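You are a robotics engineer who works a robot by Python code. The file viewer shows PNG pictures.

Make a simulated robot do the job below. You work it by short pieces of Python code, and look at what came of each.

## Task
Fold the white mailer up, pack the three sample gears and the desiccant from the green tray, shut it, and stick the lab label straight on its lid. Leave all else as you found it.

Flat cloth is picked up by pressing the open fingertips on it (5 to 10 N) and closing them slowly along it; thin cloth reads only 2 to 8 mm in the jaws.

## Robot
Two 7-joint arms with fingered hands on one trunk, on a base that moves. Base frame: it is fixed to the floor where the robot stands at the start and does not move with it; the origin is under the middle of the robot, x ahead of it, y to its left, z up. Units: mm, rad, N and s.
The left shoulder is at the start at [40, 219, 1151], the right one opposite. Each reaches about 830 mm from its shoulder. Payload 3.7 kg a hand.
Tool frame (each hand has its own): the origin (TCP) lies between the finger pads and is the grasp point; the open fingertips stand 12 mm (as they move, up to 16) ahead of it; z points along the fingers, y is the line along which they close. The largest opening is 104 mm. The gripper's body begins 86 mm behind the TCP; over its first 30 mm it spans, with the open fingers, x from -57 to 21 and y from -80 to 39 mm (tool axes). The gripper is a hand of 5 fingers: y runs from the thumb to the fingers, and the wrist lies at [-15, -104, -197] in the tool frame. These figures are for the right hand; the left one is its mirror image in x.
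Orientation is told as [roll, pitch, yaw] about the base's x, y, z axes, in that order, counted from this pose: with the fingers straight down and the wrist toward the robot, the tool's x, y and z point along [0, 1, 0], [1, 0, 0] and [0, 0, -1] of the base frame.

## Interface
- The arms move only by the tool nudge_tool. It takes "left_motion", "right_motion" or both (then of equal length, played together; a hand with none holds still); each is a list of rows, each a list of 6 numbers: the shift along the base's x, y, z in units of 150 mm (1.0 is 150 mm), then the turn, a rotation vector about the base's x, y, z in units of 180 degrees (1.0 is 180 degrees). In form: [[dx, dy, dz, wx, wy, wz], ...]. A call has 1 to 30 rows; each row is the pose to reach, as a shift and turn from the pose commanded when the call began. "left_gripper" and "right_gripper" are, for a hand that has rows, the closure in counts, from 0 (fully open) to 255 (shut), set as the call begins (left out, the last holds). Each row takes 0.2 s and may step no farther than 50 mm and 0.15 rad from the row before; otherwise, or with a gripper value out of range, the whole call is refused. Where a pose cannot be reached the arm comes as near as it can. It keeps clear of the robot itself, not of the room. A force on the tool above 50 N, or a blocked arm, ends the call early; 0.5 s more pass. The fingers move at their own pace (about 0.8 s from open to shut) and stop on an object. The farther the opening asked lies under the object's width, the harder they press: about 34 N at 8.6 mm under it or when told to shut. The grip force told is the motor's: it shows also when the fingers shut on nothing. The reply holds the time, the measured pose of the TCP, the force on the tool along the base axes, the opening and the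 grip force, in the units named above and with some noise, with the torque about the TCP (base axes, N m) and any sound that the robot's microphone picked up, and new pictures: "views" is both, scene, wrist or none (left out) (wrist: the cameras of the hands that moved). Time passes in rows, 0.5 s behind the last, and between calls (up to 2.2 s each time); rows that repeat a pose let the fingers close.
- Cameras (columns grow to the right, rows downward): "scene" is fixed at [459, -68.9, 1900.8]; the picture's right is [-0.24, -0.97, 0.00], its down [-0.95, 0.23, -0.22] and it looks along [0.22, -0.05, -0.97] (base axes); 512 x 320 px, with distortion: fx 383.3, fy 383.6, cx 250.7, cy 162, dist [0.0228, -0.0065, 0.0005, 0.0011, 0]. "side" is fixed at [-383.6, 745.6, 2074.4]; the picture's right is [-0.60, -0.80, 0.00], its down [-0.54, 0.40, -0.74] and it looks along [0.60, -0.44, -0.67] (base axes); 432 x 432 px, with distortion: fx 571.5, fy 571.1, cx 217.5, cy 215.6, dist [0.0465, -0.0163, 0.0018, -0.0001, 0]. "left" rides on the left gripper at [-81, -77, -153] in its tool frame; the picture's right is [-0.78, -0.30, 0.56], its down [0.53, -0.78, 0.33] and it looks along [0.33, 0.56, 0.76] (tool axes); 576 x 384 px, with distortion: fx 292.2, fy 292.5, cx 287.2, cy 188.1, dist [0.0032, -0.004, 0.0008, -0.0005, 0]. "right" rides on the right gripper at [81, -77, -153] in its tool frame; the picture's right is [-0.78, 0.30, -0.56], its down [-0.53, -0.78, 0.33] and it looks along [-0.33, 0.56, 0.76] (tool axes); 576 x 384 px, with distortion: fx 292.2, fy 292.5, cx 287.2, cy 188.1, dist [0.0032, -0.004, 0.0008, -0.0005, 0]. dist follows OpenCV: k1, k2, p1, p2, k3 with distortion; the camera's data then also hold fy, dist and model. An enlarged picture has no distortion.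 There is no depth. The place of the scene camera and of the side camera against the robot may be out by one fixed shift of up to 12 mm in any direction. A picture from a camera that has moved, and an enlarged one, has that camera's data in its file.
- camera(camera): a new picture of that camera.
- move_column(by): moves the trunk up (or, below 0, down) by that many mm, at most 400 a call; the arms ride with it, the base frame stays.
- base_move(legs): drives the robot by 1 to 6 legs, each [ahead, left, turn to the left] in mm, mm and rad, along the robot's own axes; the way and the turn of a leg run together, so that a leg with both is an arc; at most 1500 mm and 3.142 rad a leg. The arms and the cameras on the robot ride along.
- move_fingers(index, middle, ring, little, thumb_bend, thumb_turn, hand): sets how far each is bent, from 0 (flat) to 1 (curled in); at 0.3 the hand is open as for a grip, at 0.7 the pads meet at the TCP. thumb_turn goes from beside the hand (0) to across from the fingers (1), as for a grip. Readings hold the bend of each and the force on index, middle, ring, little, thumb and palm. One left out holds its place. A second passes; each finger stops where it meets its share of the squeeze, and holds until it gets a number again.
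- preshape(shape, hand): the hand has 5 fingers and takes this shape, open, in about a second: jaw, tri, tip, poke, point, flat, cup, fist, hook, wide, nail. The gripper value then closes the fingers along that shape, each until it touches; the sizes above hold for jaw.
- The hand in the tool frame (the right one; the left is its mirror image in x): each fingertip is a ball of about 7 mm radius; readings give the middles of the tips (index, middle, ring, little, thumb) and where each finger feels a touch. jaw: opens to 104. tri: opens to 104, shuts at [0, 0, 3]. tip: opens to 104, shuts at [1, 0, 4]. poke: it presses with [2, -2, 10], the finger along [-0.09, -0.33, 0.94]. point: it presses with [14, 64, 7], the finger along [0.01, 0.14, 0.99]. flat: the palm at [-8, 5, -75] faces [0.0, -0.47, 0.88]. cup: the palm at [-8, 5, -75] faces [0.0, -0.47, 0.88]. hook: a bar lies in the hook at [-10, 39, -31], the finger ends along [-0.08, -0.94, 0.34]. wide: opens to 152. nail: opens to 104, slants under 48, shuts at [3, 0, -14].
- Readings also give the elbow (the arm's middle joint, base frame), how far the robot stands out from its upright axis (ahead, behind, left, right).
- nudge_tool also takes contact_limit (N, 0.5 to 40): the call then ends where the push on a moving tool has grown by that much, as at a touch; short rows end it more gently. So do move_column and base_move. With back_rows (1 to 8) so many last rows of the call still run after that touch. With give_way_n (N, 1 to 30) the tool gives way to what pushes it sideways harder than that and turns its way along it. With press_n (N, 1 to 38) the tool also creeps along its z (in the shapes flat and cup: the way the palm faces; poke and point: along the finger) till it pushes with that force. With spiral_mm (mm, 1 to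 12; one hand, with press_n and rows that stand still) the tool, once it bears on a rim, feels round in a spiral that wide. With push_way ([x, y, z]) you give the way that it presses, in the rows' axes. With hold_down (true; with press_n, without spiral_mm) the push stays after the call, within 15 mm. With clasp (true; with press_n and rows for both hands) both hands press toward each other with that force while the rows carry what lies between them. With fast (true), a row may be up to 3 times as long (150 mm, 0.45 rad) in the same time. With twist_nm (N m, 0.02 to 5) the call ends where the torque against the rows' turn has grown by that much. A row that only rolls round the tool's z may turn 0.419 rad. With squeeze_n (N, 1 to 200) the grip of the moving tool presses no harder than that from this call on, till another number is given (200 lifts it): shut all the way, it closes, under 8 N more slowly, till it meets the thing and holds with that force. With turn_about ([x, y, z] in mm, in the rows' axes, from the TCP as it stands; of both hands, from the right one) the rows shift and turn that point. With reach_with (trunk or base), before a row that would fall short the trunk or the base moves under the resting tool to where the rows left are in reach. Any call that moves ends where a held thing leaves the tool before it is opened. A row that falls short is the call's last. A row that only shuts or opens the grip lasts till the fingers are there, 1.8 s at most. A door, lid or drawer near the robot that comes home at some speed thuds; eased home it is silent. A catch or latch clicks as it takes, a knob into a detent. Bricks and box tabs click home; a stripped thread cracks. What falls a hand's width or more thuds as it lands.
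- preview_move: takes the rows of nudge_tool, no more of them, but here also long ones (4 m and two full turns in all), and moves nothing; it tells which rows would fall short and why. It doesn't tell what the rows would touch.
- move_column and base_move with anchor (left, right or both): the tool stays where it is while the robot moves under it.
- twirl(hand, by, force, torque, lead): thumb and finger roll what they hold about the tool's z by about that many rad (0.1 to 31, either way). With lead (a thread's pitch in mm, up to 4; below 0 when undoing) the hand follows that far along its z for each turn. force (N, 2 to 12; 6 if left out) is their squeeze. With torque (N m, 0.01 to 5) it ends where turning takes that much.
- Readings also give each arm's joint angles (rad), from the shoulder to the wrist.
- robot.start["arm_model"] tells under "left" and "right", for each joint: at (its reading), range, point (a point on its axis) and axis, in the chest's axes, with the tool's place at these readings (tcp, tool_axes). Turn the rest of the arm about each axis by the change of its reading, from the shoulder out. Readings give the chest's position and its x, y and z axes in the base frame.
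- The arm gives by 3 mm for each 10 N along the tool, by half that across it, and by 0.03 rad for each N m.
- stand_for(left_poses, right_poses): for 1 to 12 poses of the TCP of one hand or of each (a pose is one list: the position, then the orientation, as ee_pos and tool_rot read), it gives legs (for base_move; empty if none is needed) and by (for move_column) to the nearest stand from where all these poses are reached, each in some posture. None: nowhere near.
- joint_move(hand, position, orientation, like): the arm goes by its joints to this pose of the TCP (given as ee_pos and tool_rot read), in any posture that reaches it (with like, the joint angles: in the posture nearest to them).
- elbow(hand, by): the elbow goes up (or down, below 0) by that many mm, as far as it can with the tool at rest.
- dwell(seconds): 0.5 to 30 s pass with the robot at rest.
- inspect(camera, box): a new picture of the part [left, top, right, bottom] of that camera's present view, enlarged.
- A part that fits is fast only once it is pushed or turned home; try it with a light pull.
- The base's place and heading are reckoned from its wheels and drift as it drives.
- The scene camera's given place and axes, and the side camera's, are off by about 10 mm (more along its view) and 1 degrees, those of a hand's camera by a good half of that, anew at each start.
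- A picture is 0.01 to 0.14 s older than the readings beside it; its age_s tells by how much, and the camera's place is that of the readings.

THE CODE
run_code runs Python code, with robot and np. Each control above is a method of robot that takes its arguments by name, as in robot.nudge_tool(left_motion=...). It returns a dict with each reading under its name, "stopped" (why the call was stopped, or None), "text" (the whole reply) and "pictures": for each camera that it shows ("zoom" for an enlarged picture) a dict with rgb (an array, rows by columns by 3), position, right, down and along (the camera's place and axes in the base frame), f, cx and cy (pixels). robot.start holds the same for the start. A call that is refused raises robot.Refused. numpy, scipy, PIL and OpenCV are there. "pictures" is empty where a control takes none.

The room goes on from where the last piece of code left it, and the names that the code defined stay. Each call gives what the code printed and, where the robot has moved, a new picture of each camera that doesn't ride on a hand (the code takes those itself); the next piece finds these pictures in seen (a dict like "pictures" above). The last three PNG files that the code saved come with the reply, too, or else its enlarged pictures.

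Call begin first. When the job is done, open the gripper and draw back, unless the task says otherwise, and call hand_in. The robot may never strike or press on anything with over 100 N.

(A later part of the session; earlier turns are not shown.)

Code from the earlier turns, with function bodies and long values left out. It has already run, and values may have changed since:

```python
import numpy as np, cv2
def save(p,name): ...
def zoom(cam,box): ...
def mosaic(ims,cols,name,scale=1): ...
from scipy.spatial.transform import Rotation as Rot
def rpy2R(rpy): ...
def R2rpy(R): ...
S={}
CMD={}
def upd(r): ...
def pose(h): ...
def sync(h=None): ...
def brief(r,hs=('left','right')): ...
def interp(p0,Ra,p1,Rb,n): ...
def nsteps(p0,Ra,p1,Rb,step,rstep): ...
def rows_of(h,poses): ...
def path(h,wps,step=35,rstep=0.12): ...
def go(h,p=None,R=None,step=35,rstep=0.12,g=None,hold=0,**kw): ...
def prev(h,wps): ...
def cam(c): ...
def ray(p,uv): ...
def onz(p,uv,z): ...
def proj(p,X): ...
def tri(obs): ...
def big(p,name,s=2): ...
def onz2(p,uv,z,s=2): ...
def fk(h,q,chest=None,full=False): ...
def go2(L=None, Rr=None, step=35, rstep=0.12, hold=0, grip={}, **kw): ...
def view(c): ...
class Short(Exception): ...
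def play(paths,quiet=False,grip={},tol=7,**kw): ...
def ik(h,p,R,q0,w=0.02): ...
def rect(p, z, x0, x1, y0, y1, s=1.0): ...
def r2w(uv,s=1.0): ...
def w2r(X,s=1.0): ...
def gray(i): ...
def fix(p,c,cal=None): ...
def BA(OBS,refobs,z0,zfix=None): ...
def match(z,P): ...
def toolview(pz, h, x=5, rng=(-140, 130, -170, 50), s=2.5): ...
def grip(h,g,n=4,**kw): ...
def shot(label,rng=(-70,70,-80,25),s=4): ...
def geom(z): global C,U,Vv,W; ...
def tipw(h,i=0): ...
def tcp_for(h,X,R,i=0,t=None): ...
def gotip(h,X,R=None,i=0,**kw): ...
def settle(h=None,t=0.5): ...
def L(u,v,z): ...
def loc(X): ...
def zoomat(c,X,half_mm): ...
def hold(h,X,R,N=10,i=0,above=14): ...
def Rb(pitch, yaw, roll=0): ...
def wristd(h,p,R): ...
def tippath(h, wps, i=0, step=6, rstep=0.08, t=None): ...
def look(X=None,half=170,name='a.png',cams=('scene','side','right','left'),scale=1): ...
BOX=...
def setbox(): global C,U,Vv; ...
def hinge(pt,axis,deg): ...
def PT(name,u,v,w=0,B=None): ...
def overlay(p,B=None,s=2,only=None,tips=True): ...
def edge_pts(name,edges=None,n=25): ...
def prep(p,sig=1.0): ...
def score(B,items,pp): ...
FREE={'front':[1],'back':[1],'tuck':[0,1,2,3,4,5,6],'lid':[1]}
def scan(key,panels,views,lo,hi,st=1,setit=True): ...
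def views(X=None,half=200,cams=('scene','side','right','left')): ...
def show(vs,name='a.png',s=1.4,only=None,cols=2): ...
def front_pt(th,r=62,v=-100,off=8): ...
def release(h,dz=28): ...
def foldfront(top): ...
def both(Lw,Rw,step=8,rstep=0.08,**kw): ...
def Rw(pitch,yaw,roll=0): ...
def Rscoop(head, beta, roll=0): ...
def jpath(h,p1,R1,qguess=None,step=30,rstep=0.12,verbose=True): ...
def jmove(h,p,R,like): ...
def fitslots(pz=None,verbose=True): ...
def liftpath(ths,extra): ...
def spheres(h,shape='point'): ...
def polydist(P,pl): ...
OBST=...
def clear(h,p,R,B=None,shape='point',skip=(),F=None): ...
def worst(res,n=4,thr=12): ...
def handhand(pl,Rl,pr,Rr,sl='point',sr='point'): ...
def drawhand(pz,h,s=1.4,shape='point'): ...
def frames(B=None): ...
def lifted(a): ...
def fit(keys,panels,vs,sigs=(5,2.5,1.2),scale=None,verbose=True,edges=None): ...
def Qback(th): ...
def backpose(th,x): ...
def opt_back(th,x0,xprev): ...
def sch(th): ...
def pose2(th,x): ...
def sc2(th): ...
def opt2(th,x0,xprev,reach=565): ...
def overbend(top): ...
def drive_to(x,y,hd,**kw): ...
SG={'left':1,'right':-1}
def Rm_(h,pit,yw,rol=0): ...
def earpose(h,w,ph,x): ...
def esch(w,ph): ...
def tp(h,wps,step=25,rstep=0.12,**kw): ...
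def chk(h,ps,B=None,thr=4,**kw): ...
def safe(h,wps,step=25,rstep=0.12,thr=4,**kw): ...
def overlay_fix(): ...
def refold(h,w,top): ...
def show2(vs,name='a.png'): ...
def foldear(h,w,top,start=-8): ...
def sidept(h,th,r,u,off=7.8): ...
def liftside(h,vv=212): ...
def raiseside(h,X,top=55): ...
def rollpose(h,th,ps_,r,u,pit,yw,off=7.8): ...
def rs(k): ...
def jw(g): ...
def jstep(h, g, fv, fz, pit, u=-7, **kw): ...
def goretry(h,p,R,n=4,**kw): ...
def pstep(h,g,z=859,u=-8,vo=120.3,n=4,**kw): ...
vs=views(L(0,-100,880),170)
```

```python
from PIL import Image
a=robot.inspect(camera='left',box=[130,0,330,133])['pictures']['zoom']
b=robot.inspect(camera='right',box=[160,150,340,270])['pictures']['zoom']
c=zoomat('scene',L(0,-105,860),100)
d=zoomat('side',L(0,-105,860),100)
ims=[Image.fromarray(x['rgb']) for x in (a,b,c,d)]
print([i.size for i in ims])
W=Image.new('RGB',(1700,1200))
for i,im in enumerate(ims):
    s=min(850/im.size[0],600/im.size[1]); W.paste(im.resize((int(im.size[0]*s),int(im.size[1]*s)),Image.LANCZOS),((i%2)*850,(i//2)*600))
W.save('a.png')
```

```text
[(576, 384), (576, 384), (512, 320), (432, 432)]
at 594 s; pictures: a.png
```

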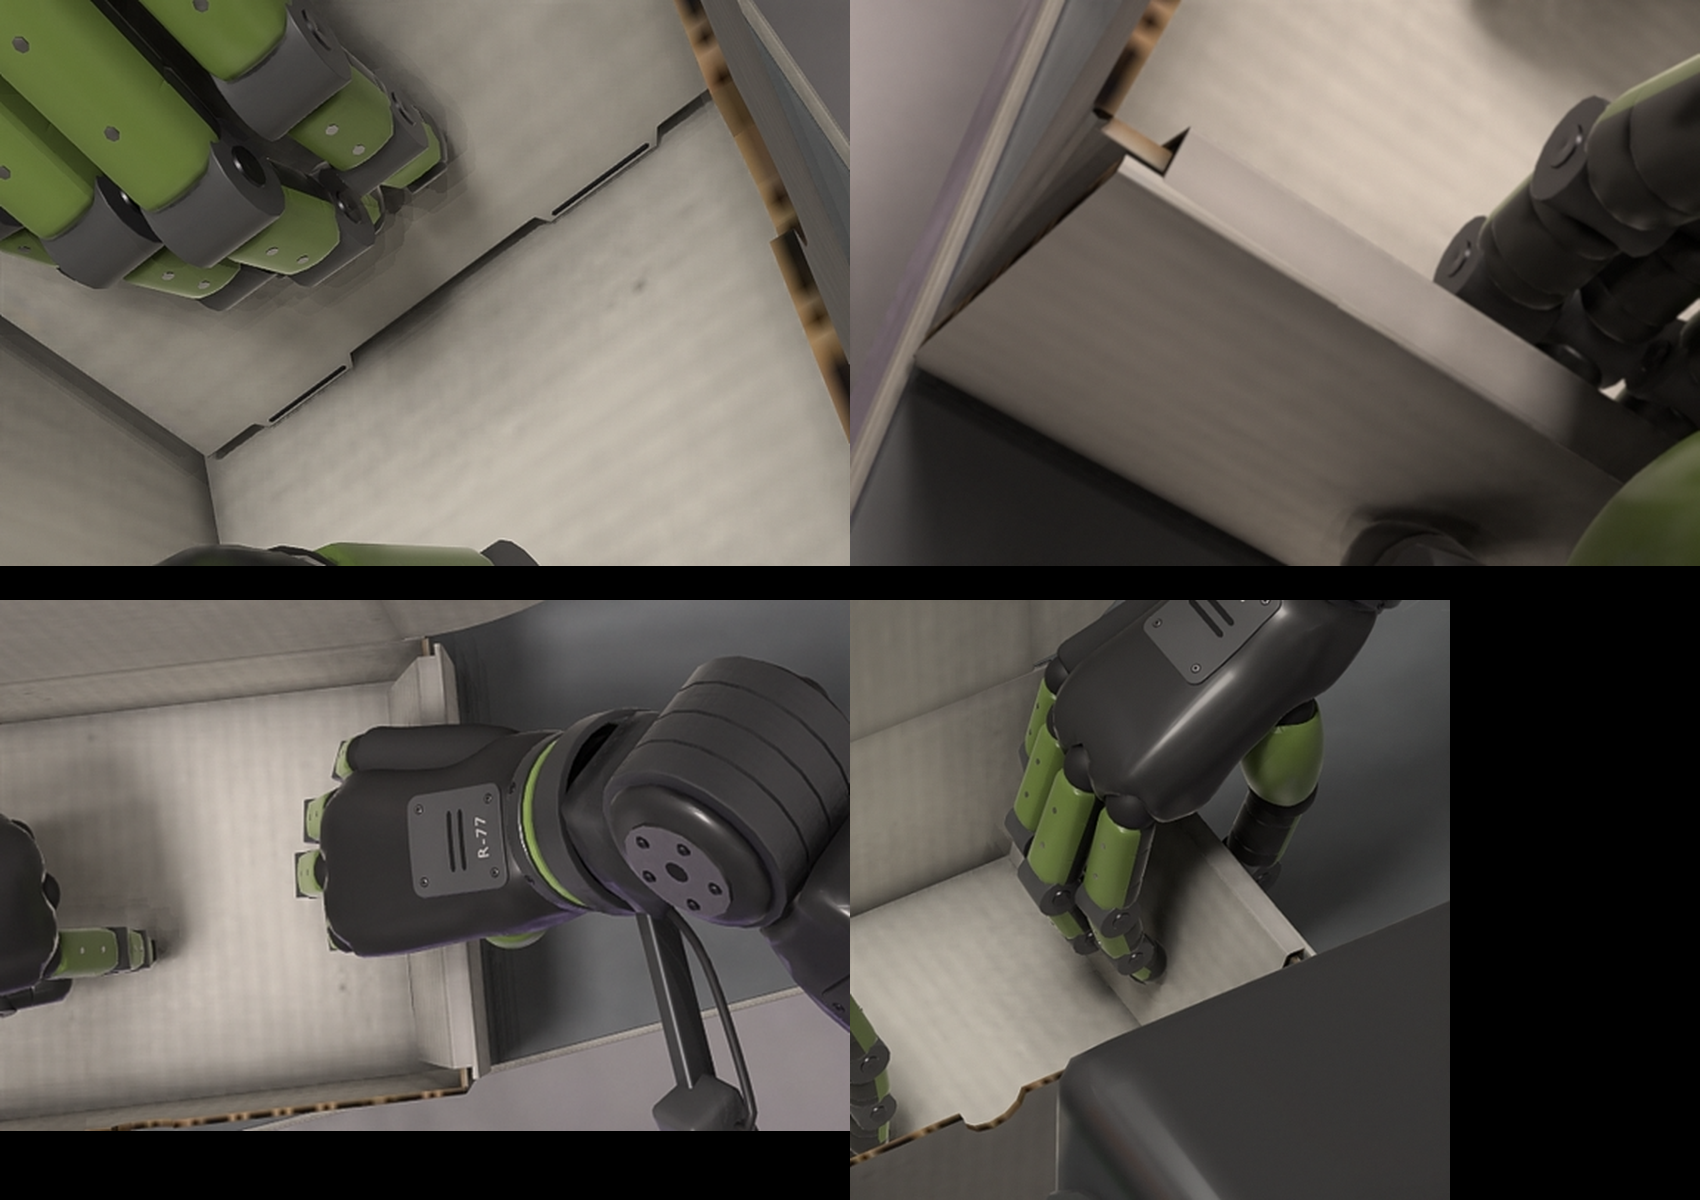

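```python
pstep('right',180,n=4,squeeze_n=25)
R=Rm_('right',0,-90)
r=goretry('right',L(-8,-105,846),R,step=3,contact_limit=6); print(S['right_width'],[loc(tipw('right',i)).round() for i in range(5)],S.get('right_touch'))
vs=views(L(0,-100,880),120);  show2(vs)
```

```text
180 w 30.4 gf 0.1 F [-1.5, -3.6, -0.6] ff [0.0, 0.0, 0.0, 0.0, 3.3, 0.0] idx [-13.5 -88.1 854. ] th [  -7.6 -126.3  855.5] ['left_mean force: [0.28, -0.78, 14.94]', 'left_still pressing with: 15', 'right_mean force: [-1.14, -2.57, -0.36]']
t=597.1 stopped=None
 right p=[520.0, 5.0, 846.7] rpy=[-0.002, 0.0, 1.437] F=[-0.2, -6.8, 3.3] w=29.7 g=0.1 ff=[0.1, 0.1, 0.1, 0.0, 6.3, 0.0]
  | left_still pressing with: 15
  | left_touch: [[-12.3, 68.8, 4.9], -, -, -, -]
  | right_touch: [-, -, -, -, [0.2, -12.5, 1.8]]
  | right joints allow a turn about the tool's z of: [2.094, -2.443]
29.7 [array([-13., -89., 844.]), array([  5., -86., 844.]), array([ 20., -86., 847.]), array([ 35., -86., 860.]), array([  -7., -125.,  845.])] [None, None, None, None, [0.2, -12.5, 1.8]]
at 597 s; pictures: scene, side, a.png
```

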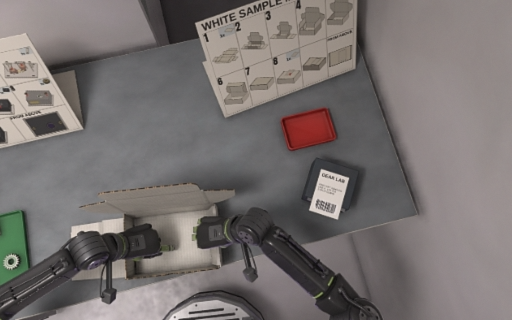

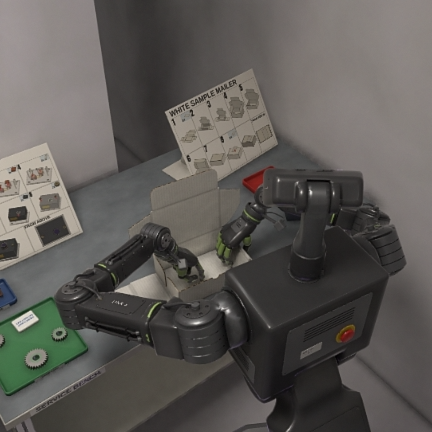

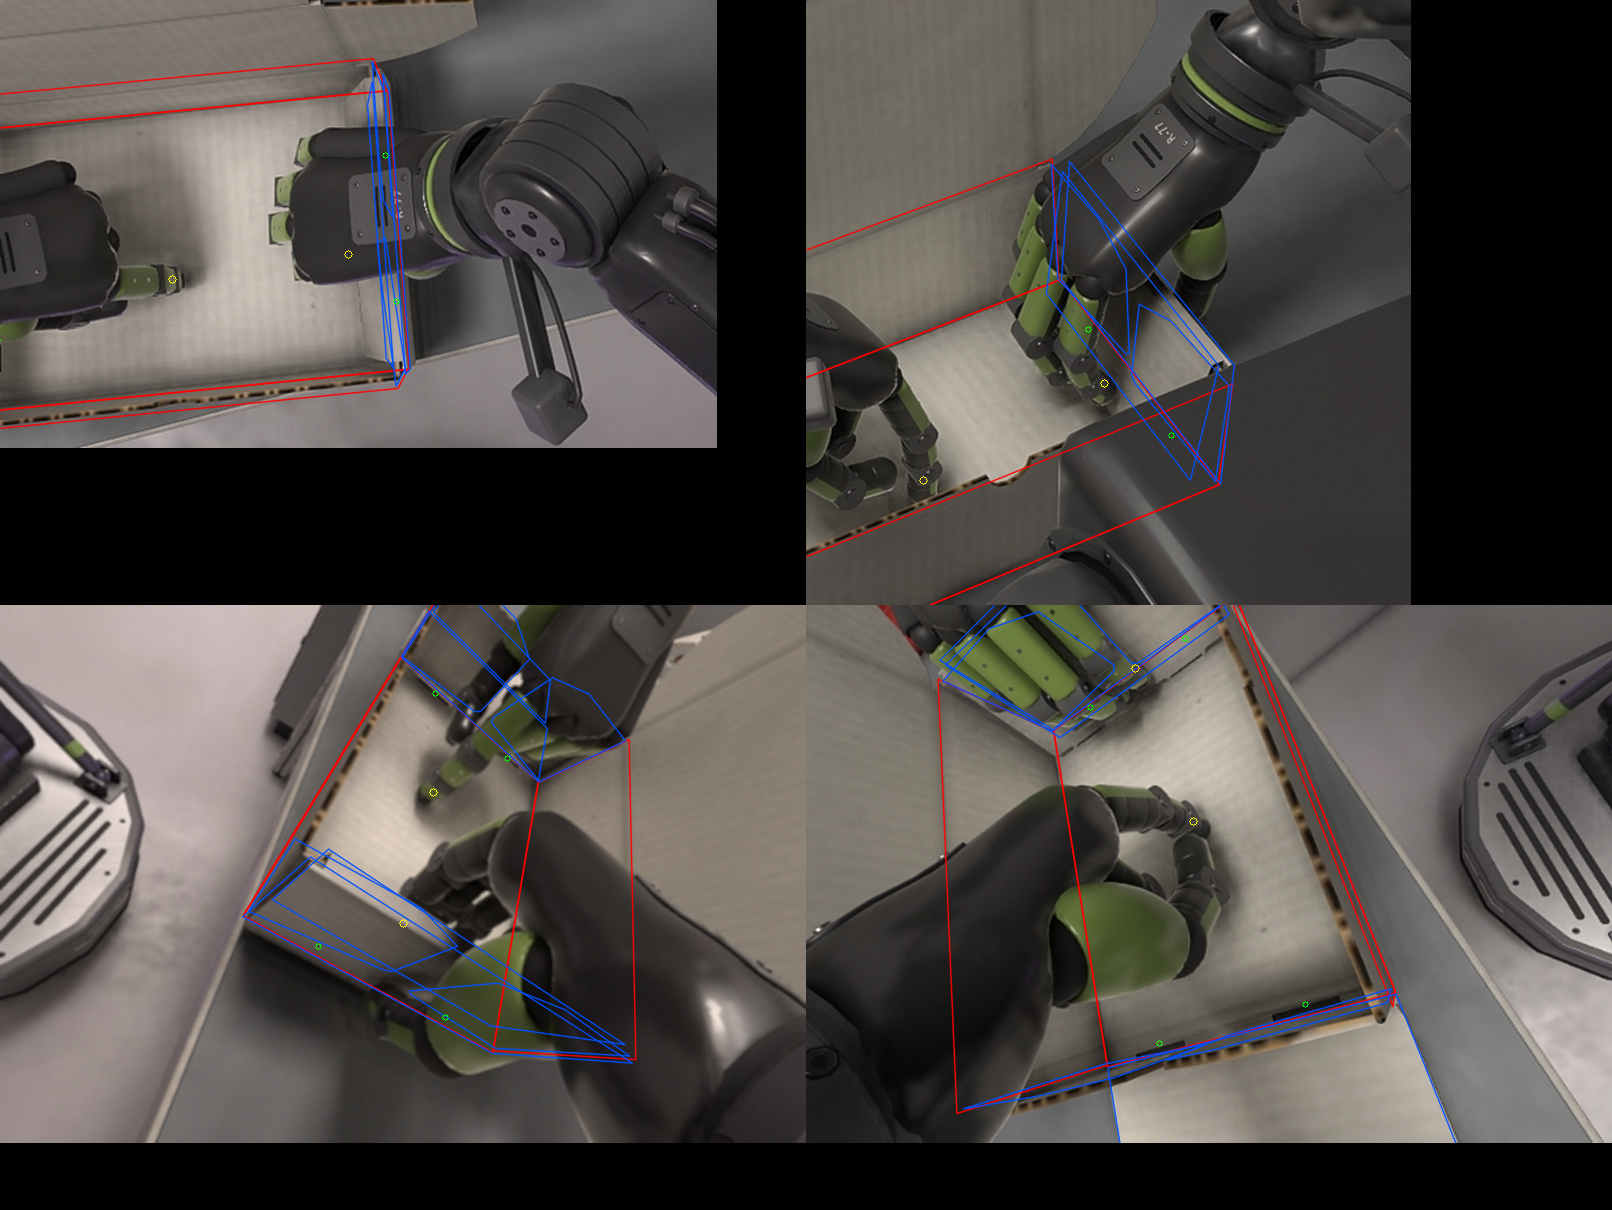

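```python
r=goretry('right',L(-8,-108,842),R,step=3,contact_limit=6); print(S['right_width'],S.get('right_touch'))
for g in (210,230,255):
    r=pstep('right',g,z=842,n=6,vo=119,squeeze_n=200)
    if r: print(r['text'] if 'click' in r['text'] else 'no click')
vs=views(L(0,-100,880),120);  show2(vs)
```

```text
t=598.0 stopped=None
 right p=[520.6, 3.2, 841.8] rpy=[-0.004, 0.0, 1.437] F=[0.4, -5.9, 4.1] w=30.2 g=0.1 ff=[1.3, 0.1, 0.1, 0.0, 6.9, 0.0]
  | left_still pressing with: 15
  | left_touch: [[-11.6, 69.3, 5.1], -, -, -, -]
  | right_touch: [[6.2, 13.9, 4.9], -, -, -, [0.9, -11.3, 1.0]]
  | right joints allow a turn about the tool's z of: [2.443, -2.443]
30.2 [[6.2, 13.9, 4.9], None, None, None, [0.9, -11.3, 1.0]]
210 w 20.4 gf 0.0 F [-0.4, -4.2, 1.2] ff [0.1, 0.0, 0.0, 0.0, 3.3, 0.1] idx [-13.  -95.3 837.8] th [  -6.4 -124.8  838. ] ['left_mean force: [0.05, 0.11, 14.94]', 'left_still pressing with: 15', 'right_mean force: [-0.73, -5.77, 0.18]']
no click
230 w 11.9 gf 8.7 F [0.3, -4.5, 0.6] ff [2.2, 0.1, 1.3, 0.0, 7.8, 0.0] idx [ -15.5 -104.6  837. ] th [  -8.8 -125.6  838.4] ['left_mean force: [-0.12, -0.22, 15.37]', 'left_still pressing with: 15', 'right_mean force: [0.02, -4.2, -0.31]', 'heard: click, click']
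clock: 601.4
left_ee_pos: [537.2, 185.0, 841.4]
left_tool_rot: [-0.002, 0.198, -1.531]
left_ft_force: [0.0, 0.8, 15.3]
left_mean force: [-0.12, -0.22, 15.37]
left_still pressing with: 15
left_torque: [-1.03, 0.15, -0.02]
left_width: 0.0
left_grip_force: 0.0
left_shape: point
left_bend: [0.29, 1.0, 1.0, 1.0, 0.98, 0.87]
left_finger forces: [15.4, 0.0, 0.0, 0.1, 0.0, 0.0]
left_fingertips: [[-14.6, 61.9, -0.2], [9.7, -6.8, -56.8], [25.2, -9.4, -61.8], [37.2, -10.2, -66.6], [-18.0, 29.8, -26.4]]
left_touch: [[-11.6, 67.7, 5.7], -, -, -, -]
left_joint angles: [1.227, 0.623, -1.525, 1.695, 1.435, -1.028, -0.377]
left_elbow: [427.1, 514.8, 1096.6]
right_ee_pos: [516.8, -1.2, 840.3]
right_tool_rot: [-0.001, 0.0, 1.439]
right_ft_force: [0.3, -4.5, 0.6]
right_mean force: [0.02, -4.2, -0.31]
right_torque: [-0.01, 0.01, 0.04]
right_width: 11.9
right_grip_force: 8.7
right_shape: jaw
right_bend: [0.7, 0.68, 0.68, 0.69, 0.66, 1.0]
right_finger forces: [2.2, 0.1, 1.3, 0.0, 7.8, 0.0]
right_fingertips: [[6.4, 9.5, 3.3], [-11.4, 11.3, 3.0], [-27.5, 10.4, 0.2], [-43.0, 11.5, -11.8], [-0.3, -11.5, 1.9]]
right_touch: [[6.4, 4.6, 2.7], -, [-26.8, 4.3, -0.2], -, [0.3, -5.1, 1.9]]
right_joint angles: [0.819, 0.679, -0.965, 1.637, 1.496, -1.23, -0.876]
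right_elbow: [270.5, -264.3, 1020.5]
right joints allow a turn about the tool's z of: [2.443, -2.443]
trunk travel left (down, up): [-424.0, 47.0]
robot x, y, heading: [86.7, 165.9, -0.126]
stands out: [513.0, 327.0, 452.0, 485.0]
chest position: [88.7, 167.1, 1187.5]
chest axes: [[0.992, -0.1262, -0.0012], [0.1262, 0.992, 0.0008], [0.0011, -0.0009, 1.0]]
heard: click, click
255 w 8.6 gf 33.8 F [-1.0, -3.0, -0.7] ff [13.5, 6.1, 4.1, 1.4, 28.6, 0.1] idx [ -14.1 -104.8  838.6] th [  -9.5 -124.   838.8] ['left_mean force: [-0.11, 0.51, 15.21]', 'left_still pressing with: 15', 'right_mean force: [-1.12, -3.1, 0.15]']
no click
at 603 s; pictures: scene, side, a.png
```

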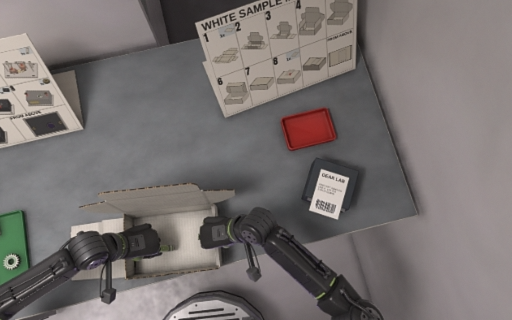

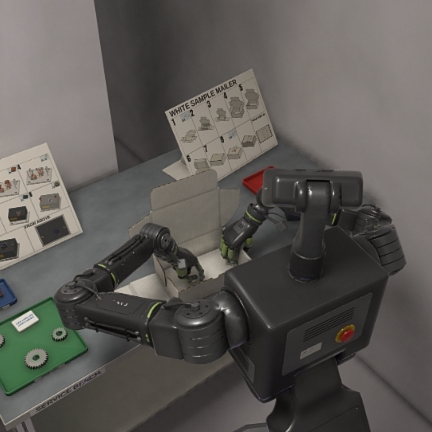

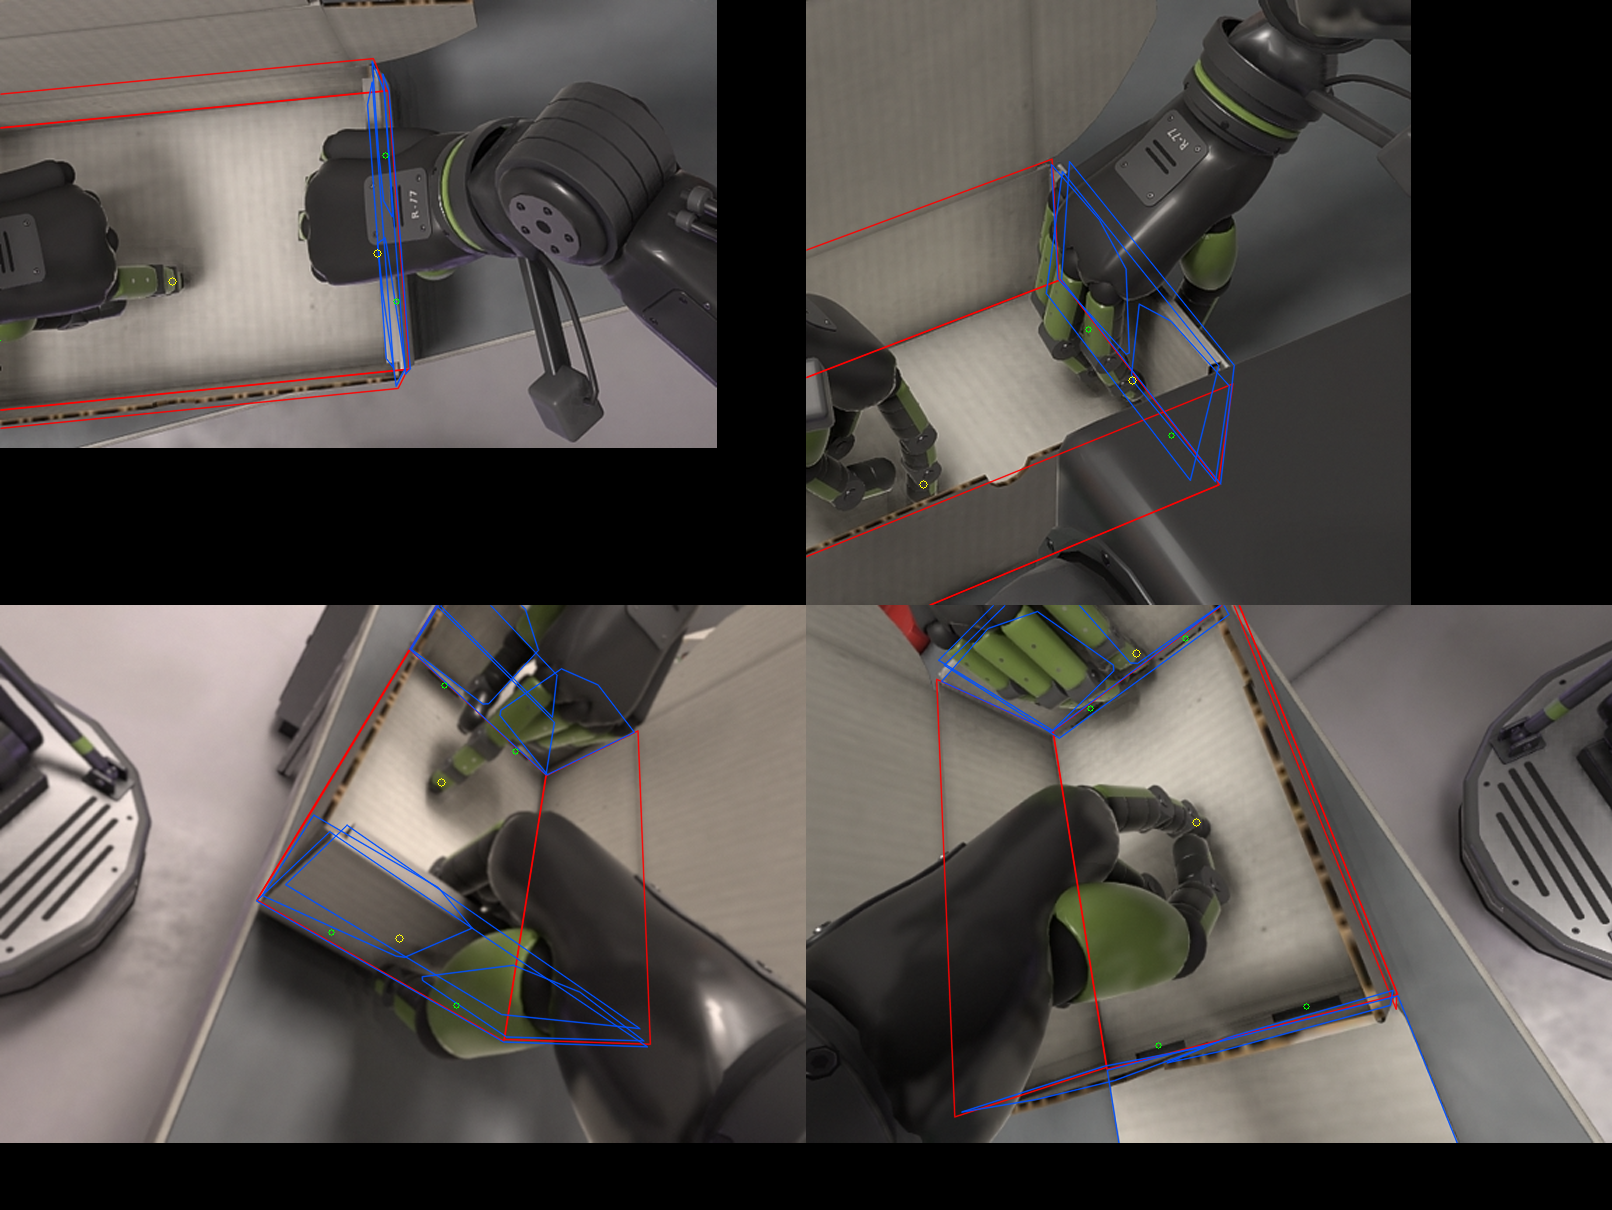

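```python
BOX.update(sR=90,rR=180,front=91,back=88)
release('left',dz=30)
print(loc(tipw('left')))
tp('left',[(L(-25,40,960),Rm_('left',5,-80))],step=20); settle('left')
r=grip('right',255,n=3,squeeze_n=22); brief(r)
vs=views(L(0,0,860),230)
fit(['x','y','yaw','front','back','lid'],['front','back','lid','sL','rL'],vs[:2]); show(vs,'a.png')
print(OBST)
```

```text
[-21.5   15.33 848.22]
t=608.5 stopped=None
 left p=[533.3, 217.1, 965.9] rpy=[0.002, 0.091, -1.533] F=[0.2, 0.7, -0.2] w=96.0 g=0.1 ff=[0.0, 0.0, 0.0, 0.1, 0.0, 0.0]
 right p=[517.4, -1.4, 840.2] rpy=[-0.001, -0.002, 1.435] F=[0.2, -0.3, 0.2] w=8.7 g=22.7 ff=[11.8, 4.2, 1.8, 0.0, 18.0, 0.1]
  | left_mean force: [0.09, 0.25, 0.13]
  | right_mean force: [-0.07, -0.13, 0.24]
  | right_touch: [[6.4, 6.4, 3.2], [-10.2, 3.7, 2.3], [-26.5, 2.3, -1.3], -, [-0.3, -3.9, 2.1]]
  | right joints allow a turn about the tool's z of: [2.443, -2.443]
{'x': 528.8, 'y': 120.1, 'yaw': -3.3, 'front': 94.7, 'back': 81.7, 'lid': 7.0} score 448
{'dispenser': ((515, -380, 820), (660, -222, 892)), 'tray': ((480, 478, 820), (700, 760, 838)), 'cardR': ((855, -480, 820), (1050, -85, 1060)), 'cardL': ((912, 305, 820), (1100, 700, 1060)), 'redtray': ((690, -345, 820), (800, -205, 845))}
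at 609 s; pictures: scene, side, a.png
```

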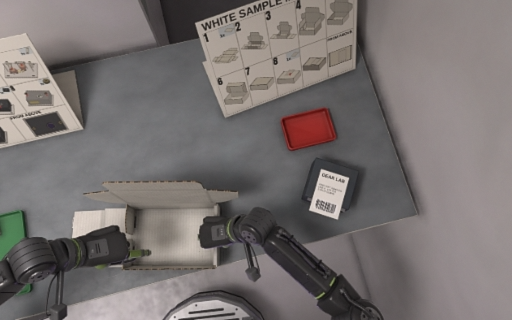

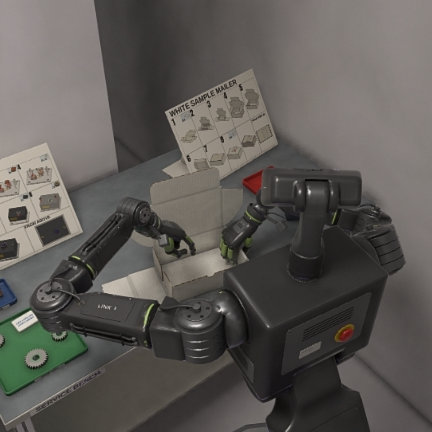

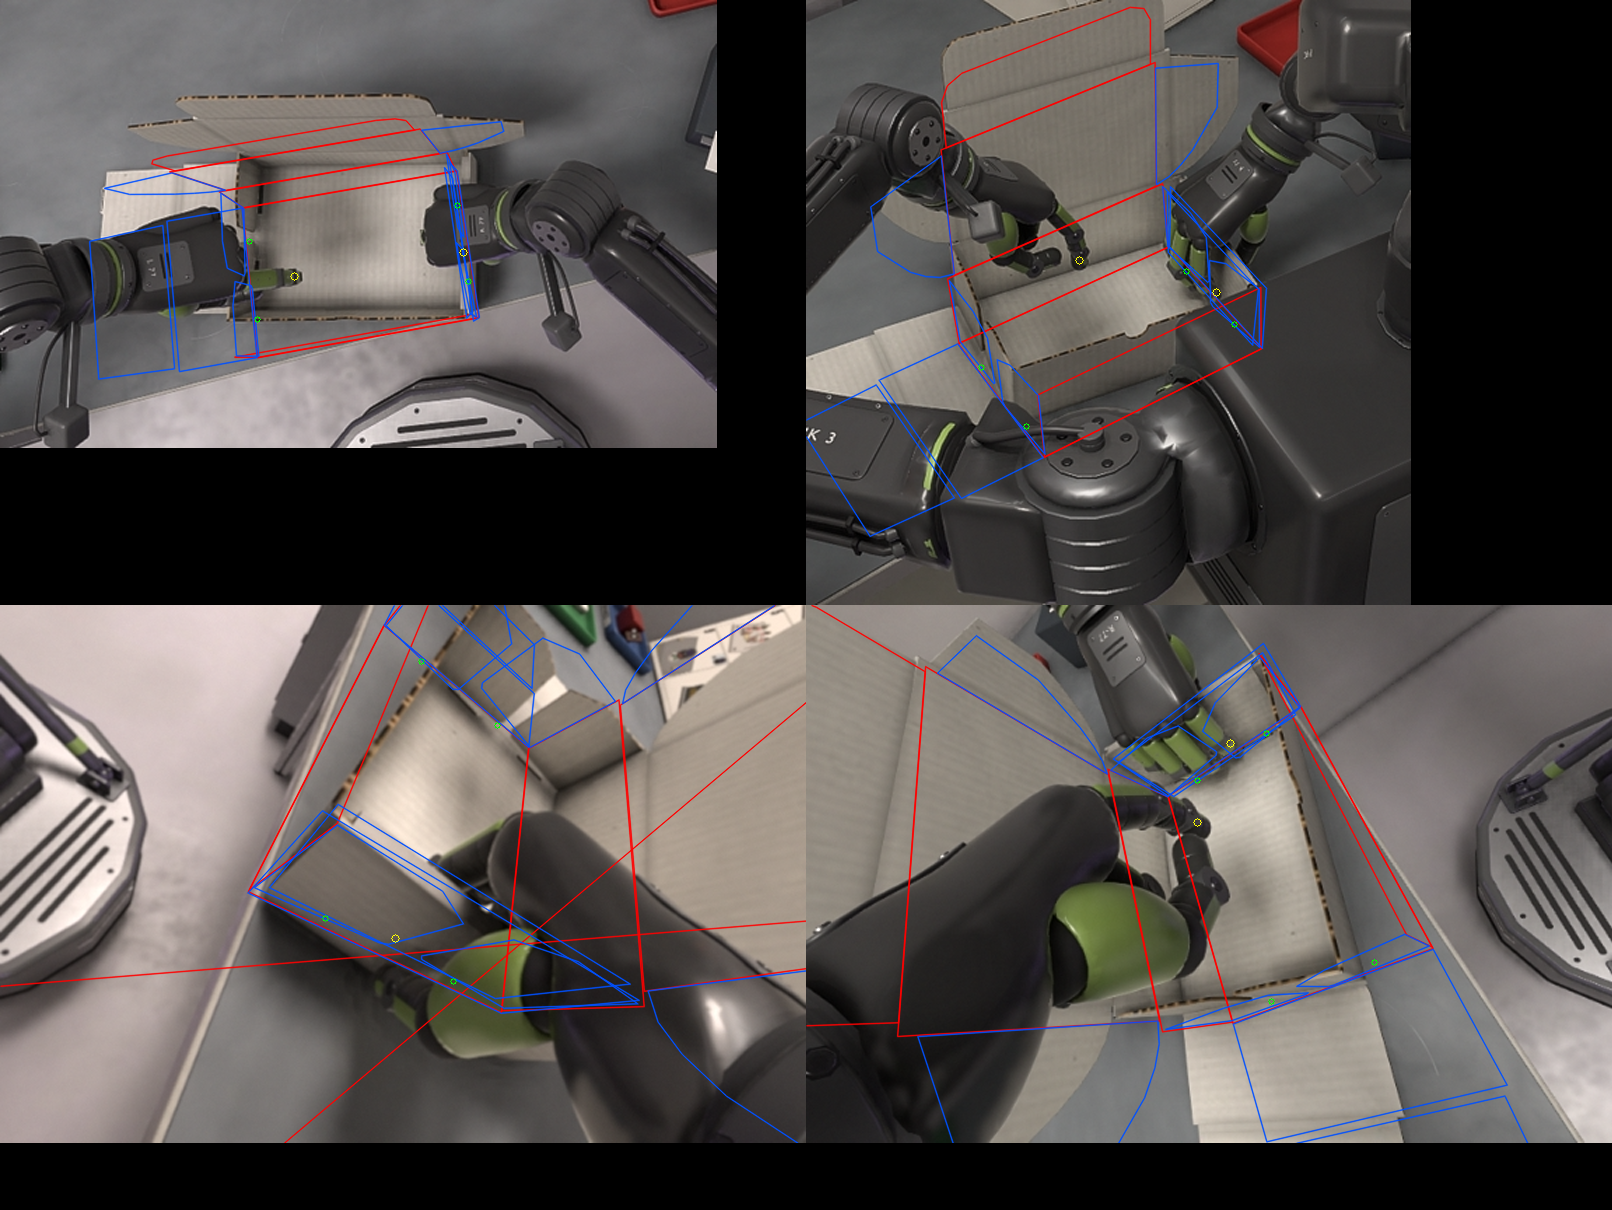

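```python
def guess_from_grip(yaw,ug=-8,vg=-113.7,h='right'):
    p=pose(h)[0]; a=np.radians(yaw); BOX.update(yaw=yaw,x=p[0]-(ug*np.cos(a)-vg*np.sin(a)),y=p[1]-(ug*np.sin(a)+vg*np.cos(a))); setbox()
BOX.update(front=91,back=88,lid=-2.4); guess_from_grip(-14.5)
fit(['x','y','yaw'],['front','back','sL','rL'],vs[:3]);fit(['front','back','lid'],['front','back','lid','tuck'],vs[:3]); show(vs,'a.png'); print(loc(pose('right')[0]))
```

```text
{'x': 550.6, 'y': 112.5, 'yaw': -13.5} score 1035
{'front': 90.7, 'back': 89.8, 'lid': -5.9} score 933
[  -5.7  -118.45  840.2 ]
at 609 s; pictures: a.png
```

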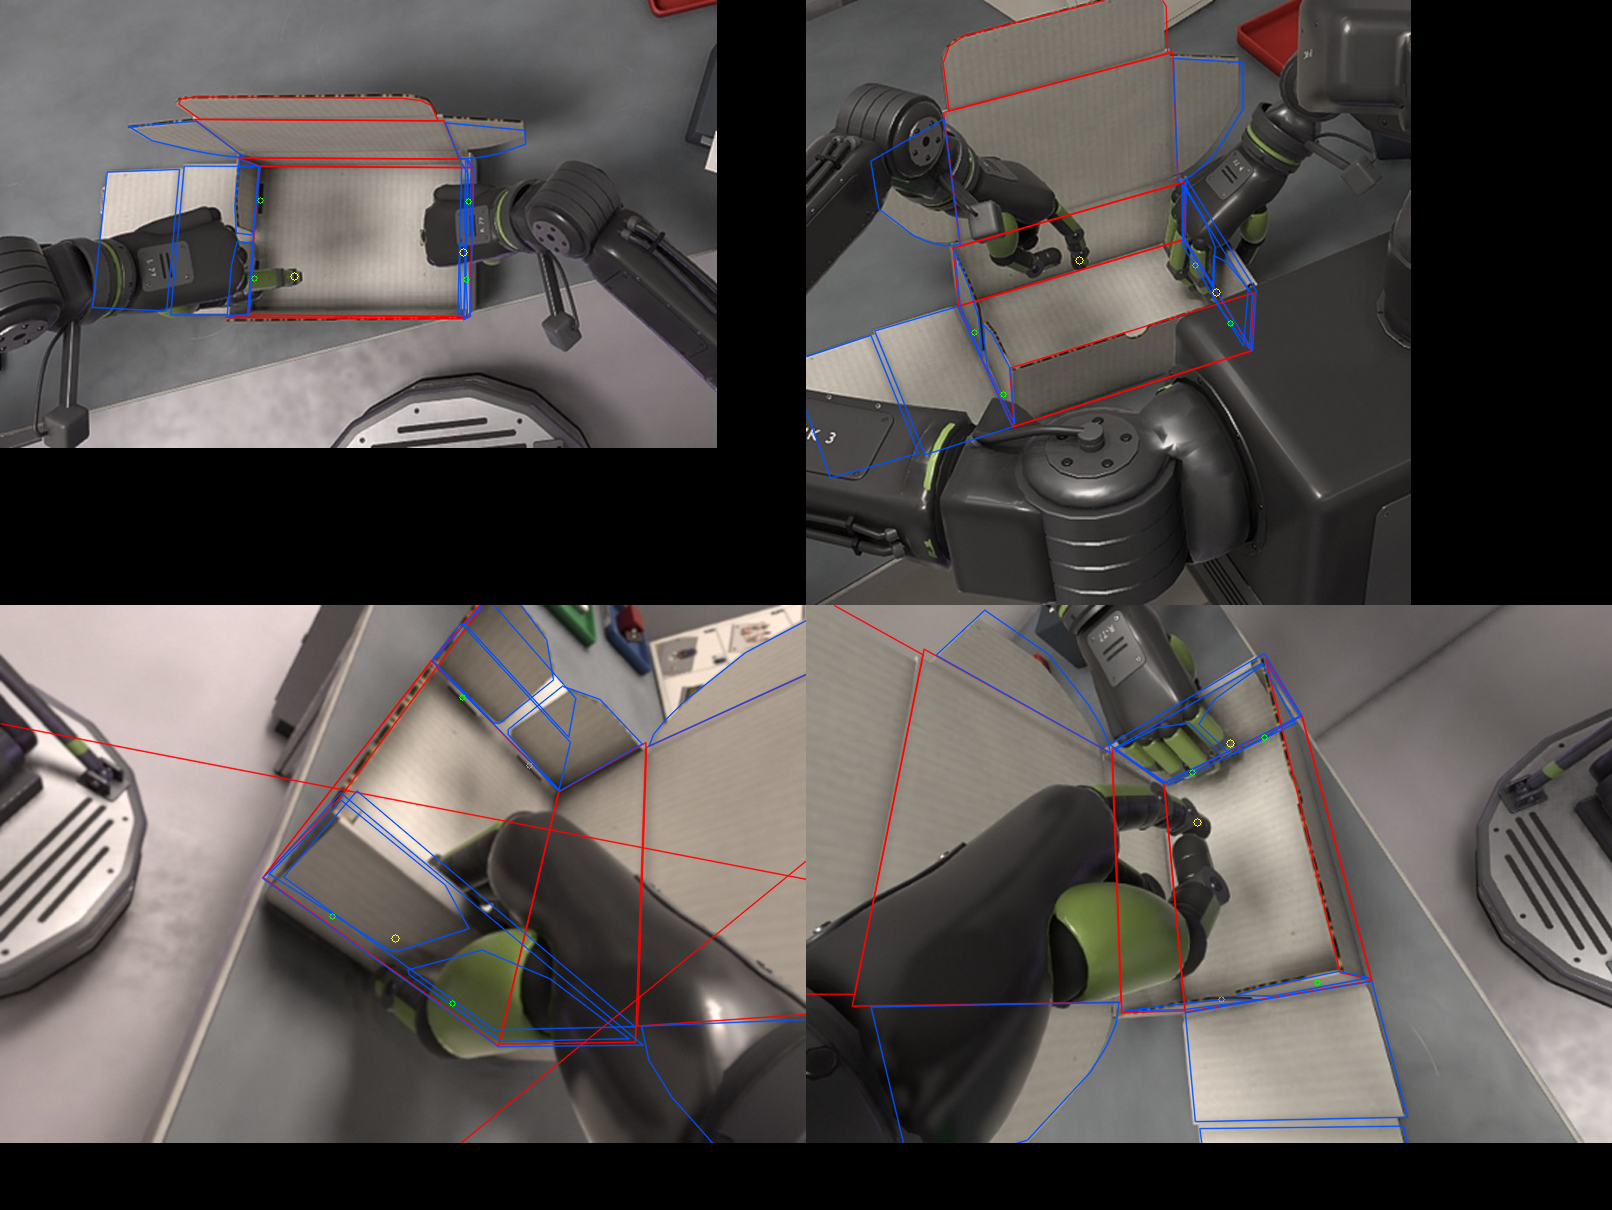

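```python
p,R=CMD['left']; 
pl=p+[-70,30,10]; print(wristd('left',pl,R))
go('left',pl,R,quiet=True)
def carry_box(h,x,y,yaw,step=8,dz=0,**kw):
    p,R=CMD[h]; X=loc(p); d=np.radians(yaw-BOX['yaw']); ps=[]
    n=max(2,int(max(abs(d)/0.03,np.hypot(x-BOX['x'],y-BOX['y'])/step))+1)
    for s in np.linspace(0,1,n+1)[1:]:
        a=np.radians(BOX['yaw'])+d*s; c=np.array([BOX['x']+(x-BOX['x'])*s,BOX['y']+(y-BOX['y'])*s])
        q=np.r_[c+np.array([[np.cos(a),-np.sin(a)],[np.sin(a),np.cos(a)]])@X[:2],p[2]+dz]
        ps.append((q,Rot.from_rotvec([0,0,d*s]).as_matrix()@R))
    print([round(wristd(h,*x)) for x in ps])
    r=play({h:ps+[ps[-1]]},**kw); BOX.update(x=x,y=y,yaw=yaw); setbox(); return r
carry_box('right',543,108,7.0)
vs=views(L(0,60,860),260)
fit(['x','y','yaw'],['front','back','sL','rL'],vs[:3]); show(vs,'a.png'); print(loc(pose('right')[0]))
```

```text
322.55205136527087
[454, 459, 465, 471, 476, 482, 488, 493, 499, 504, 510, 515]
t=613.4 stopped=None
 right p=[552.1, -10.5, 842.0] rpy=[-0.002, -0.005, 1.794] F=[0.0, 1.2, -0.2] w=9.9 g=22.6 ff=[11.1, 4.0, 1.6, 0.1, 16.4, 0.0]
  | right_touch: [[6.2, 6.2, 4.0], [-10.0, 4.2, 1.3], [-26.1, 1.5, -0.2], -, [-0.3, -3.9, 2.3]]
  | right joints allow a turn about the tool's z of: [3.84, -1.92]
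{'x': 551.0, 'y': 101.5, 'yaw': 10.8} score 634
[ -19.84 -110.22  842.  ]
at 613 s; pictures: scene, side, a.png
```

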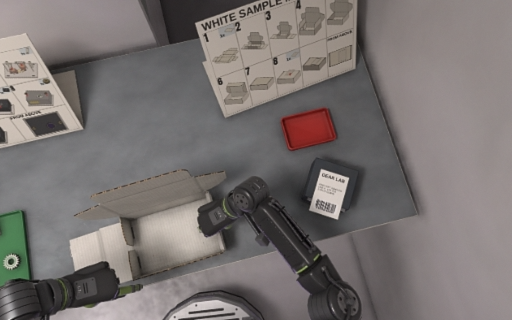

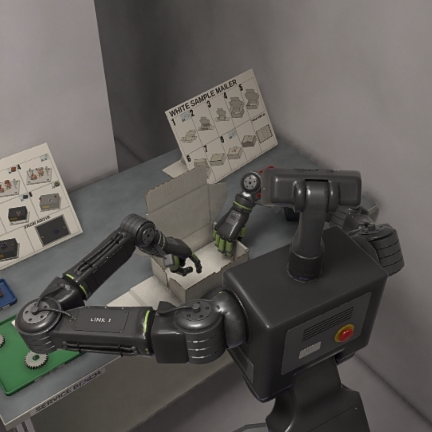

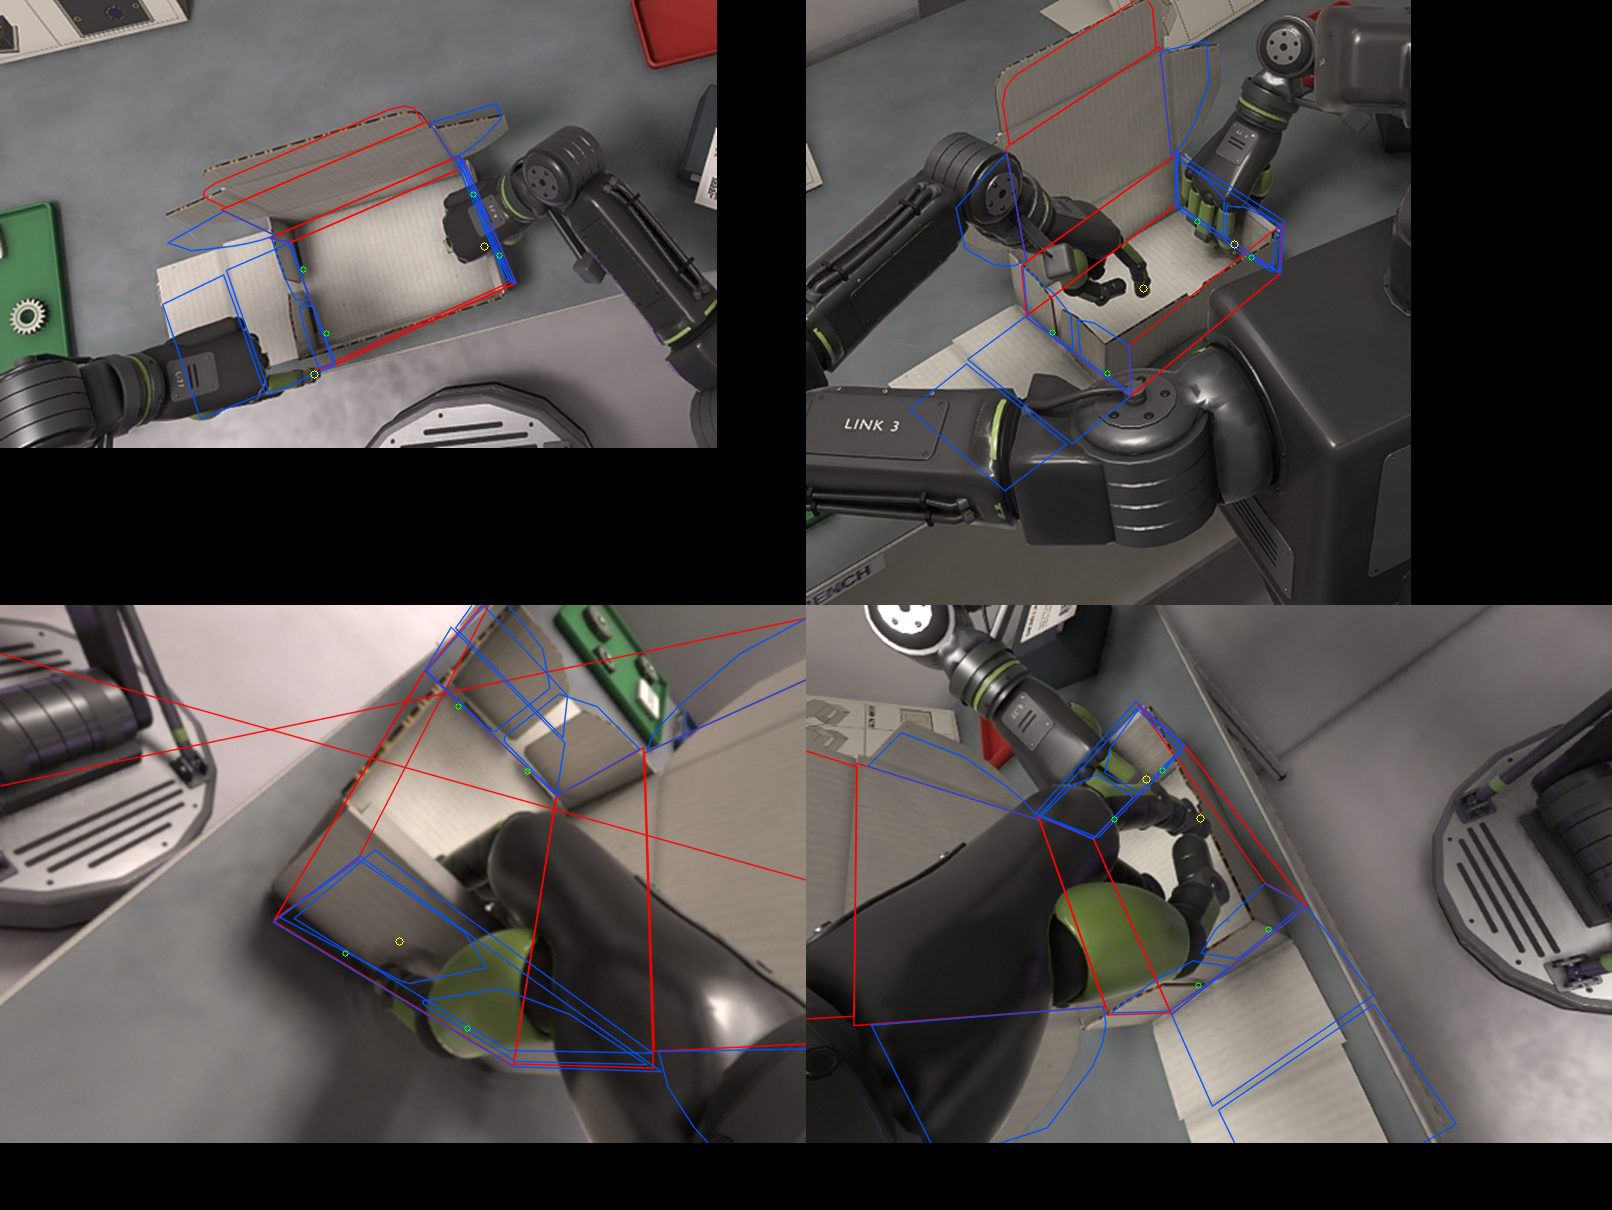

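```python
def refit_grip(vs,lo,hi,panels=('front','back','sL','rL','lid','tuck'),ug=-6,vg=-115,h='right'):
    items=[(n,edge_pts(n,FREE.get(n))) for n in panels]; pp=[prep(v,2.5) for v in vs]; res=[]
    for yw in np.arange(lo,hi,0.5):
        guess_from_grip(yw,ug,vg,h); res.append((score(dict(BOX),items,pp),yw))
    print(sorted(res)[::-1][:4]); guess_from_grip(max(res)[1],ug,vg,h)
    fit(['x','y','yaw'],list(panels),vs,sigs=(2.5,1.2))
refit_grip(vs[:3],-5,12); show(vs,'a.png'); print(loc(pose('right')[0]))
```

```text
[(np.float64(971.2058295080288), np.float64(2.5)), (np.float64(926.0255081648284), np.float64(3.0)), (np.float64(924.2114349503784), np.float64(2.0)), (np.float64(848.0269133369906), np.float64(3.5))]
{'x': 553.6, 'y': 109.0, 'yaw': 2.8} score 1410
[  -7.23 -119.34  842.  ]
at 613 s; pictures: a.png
```

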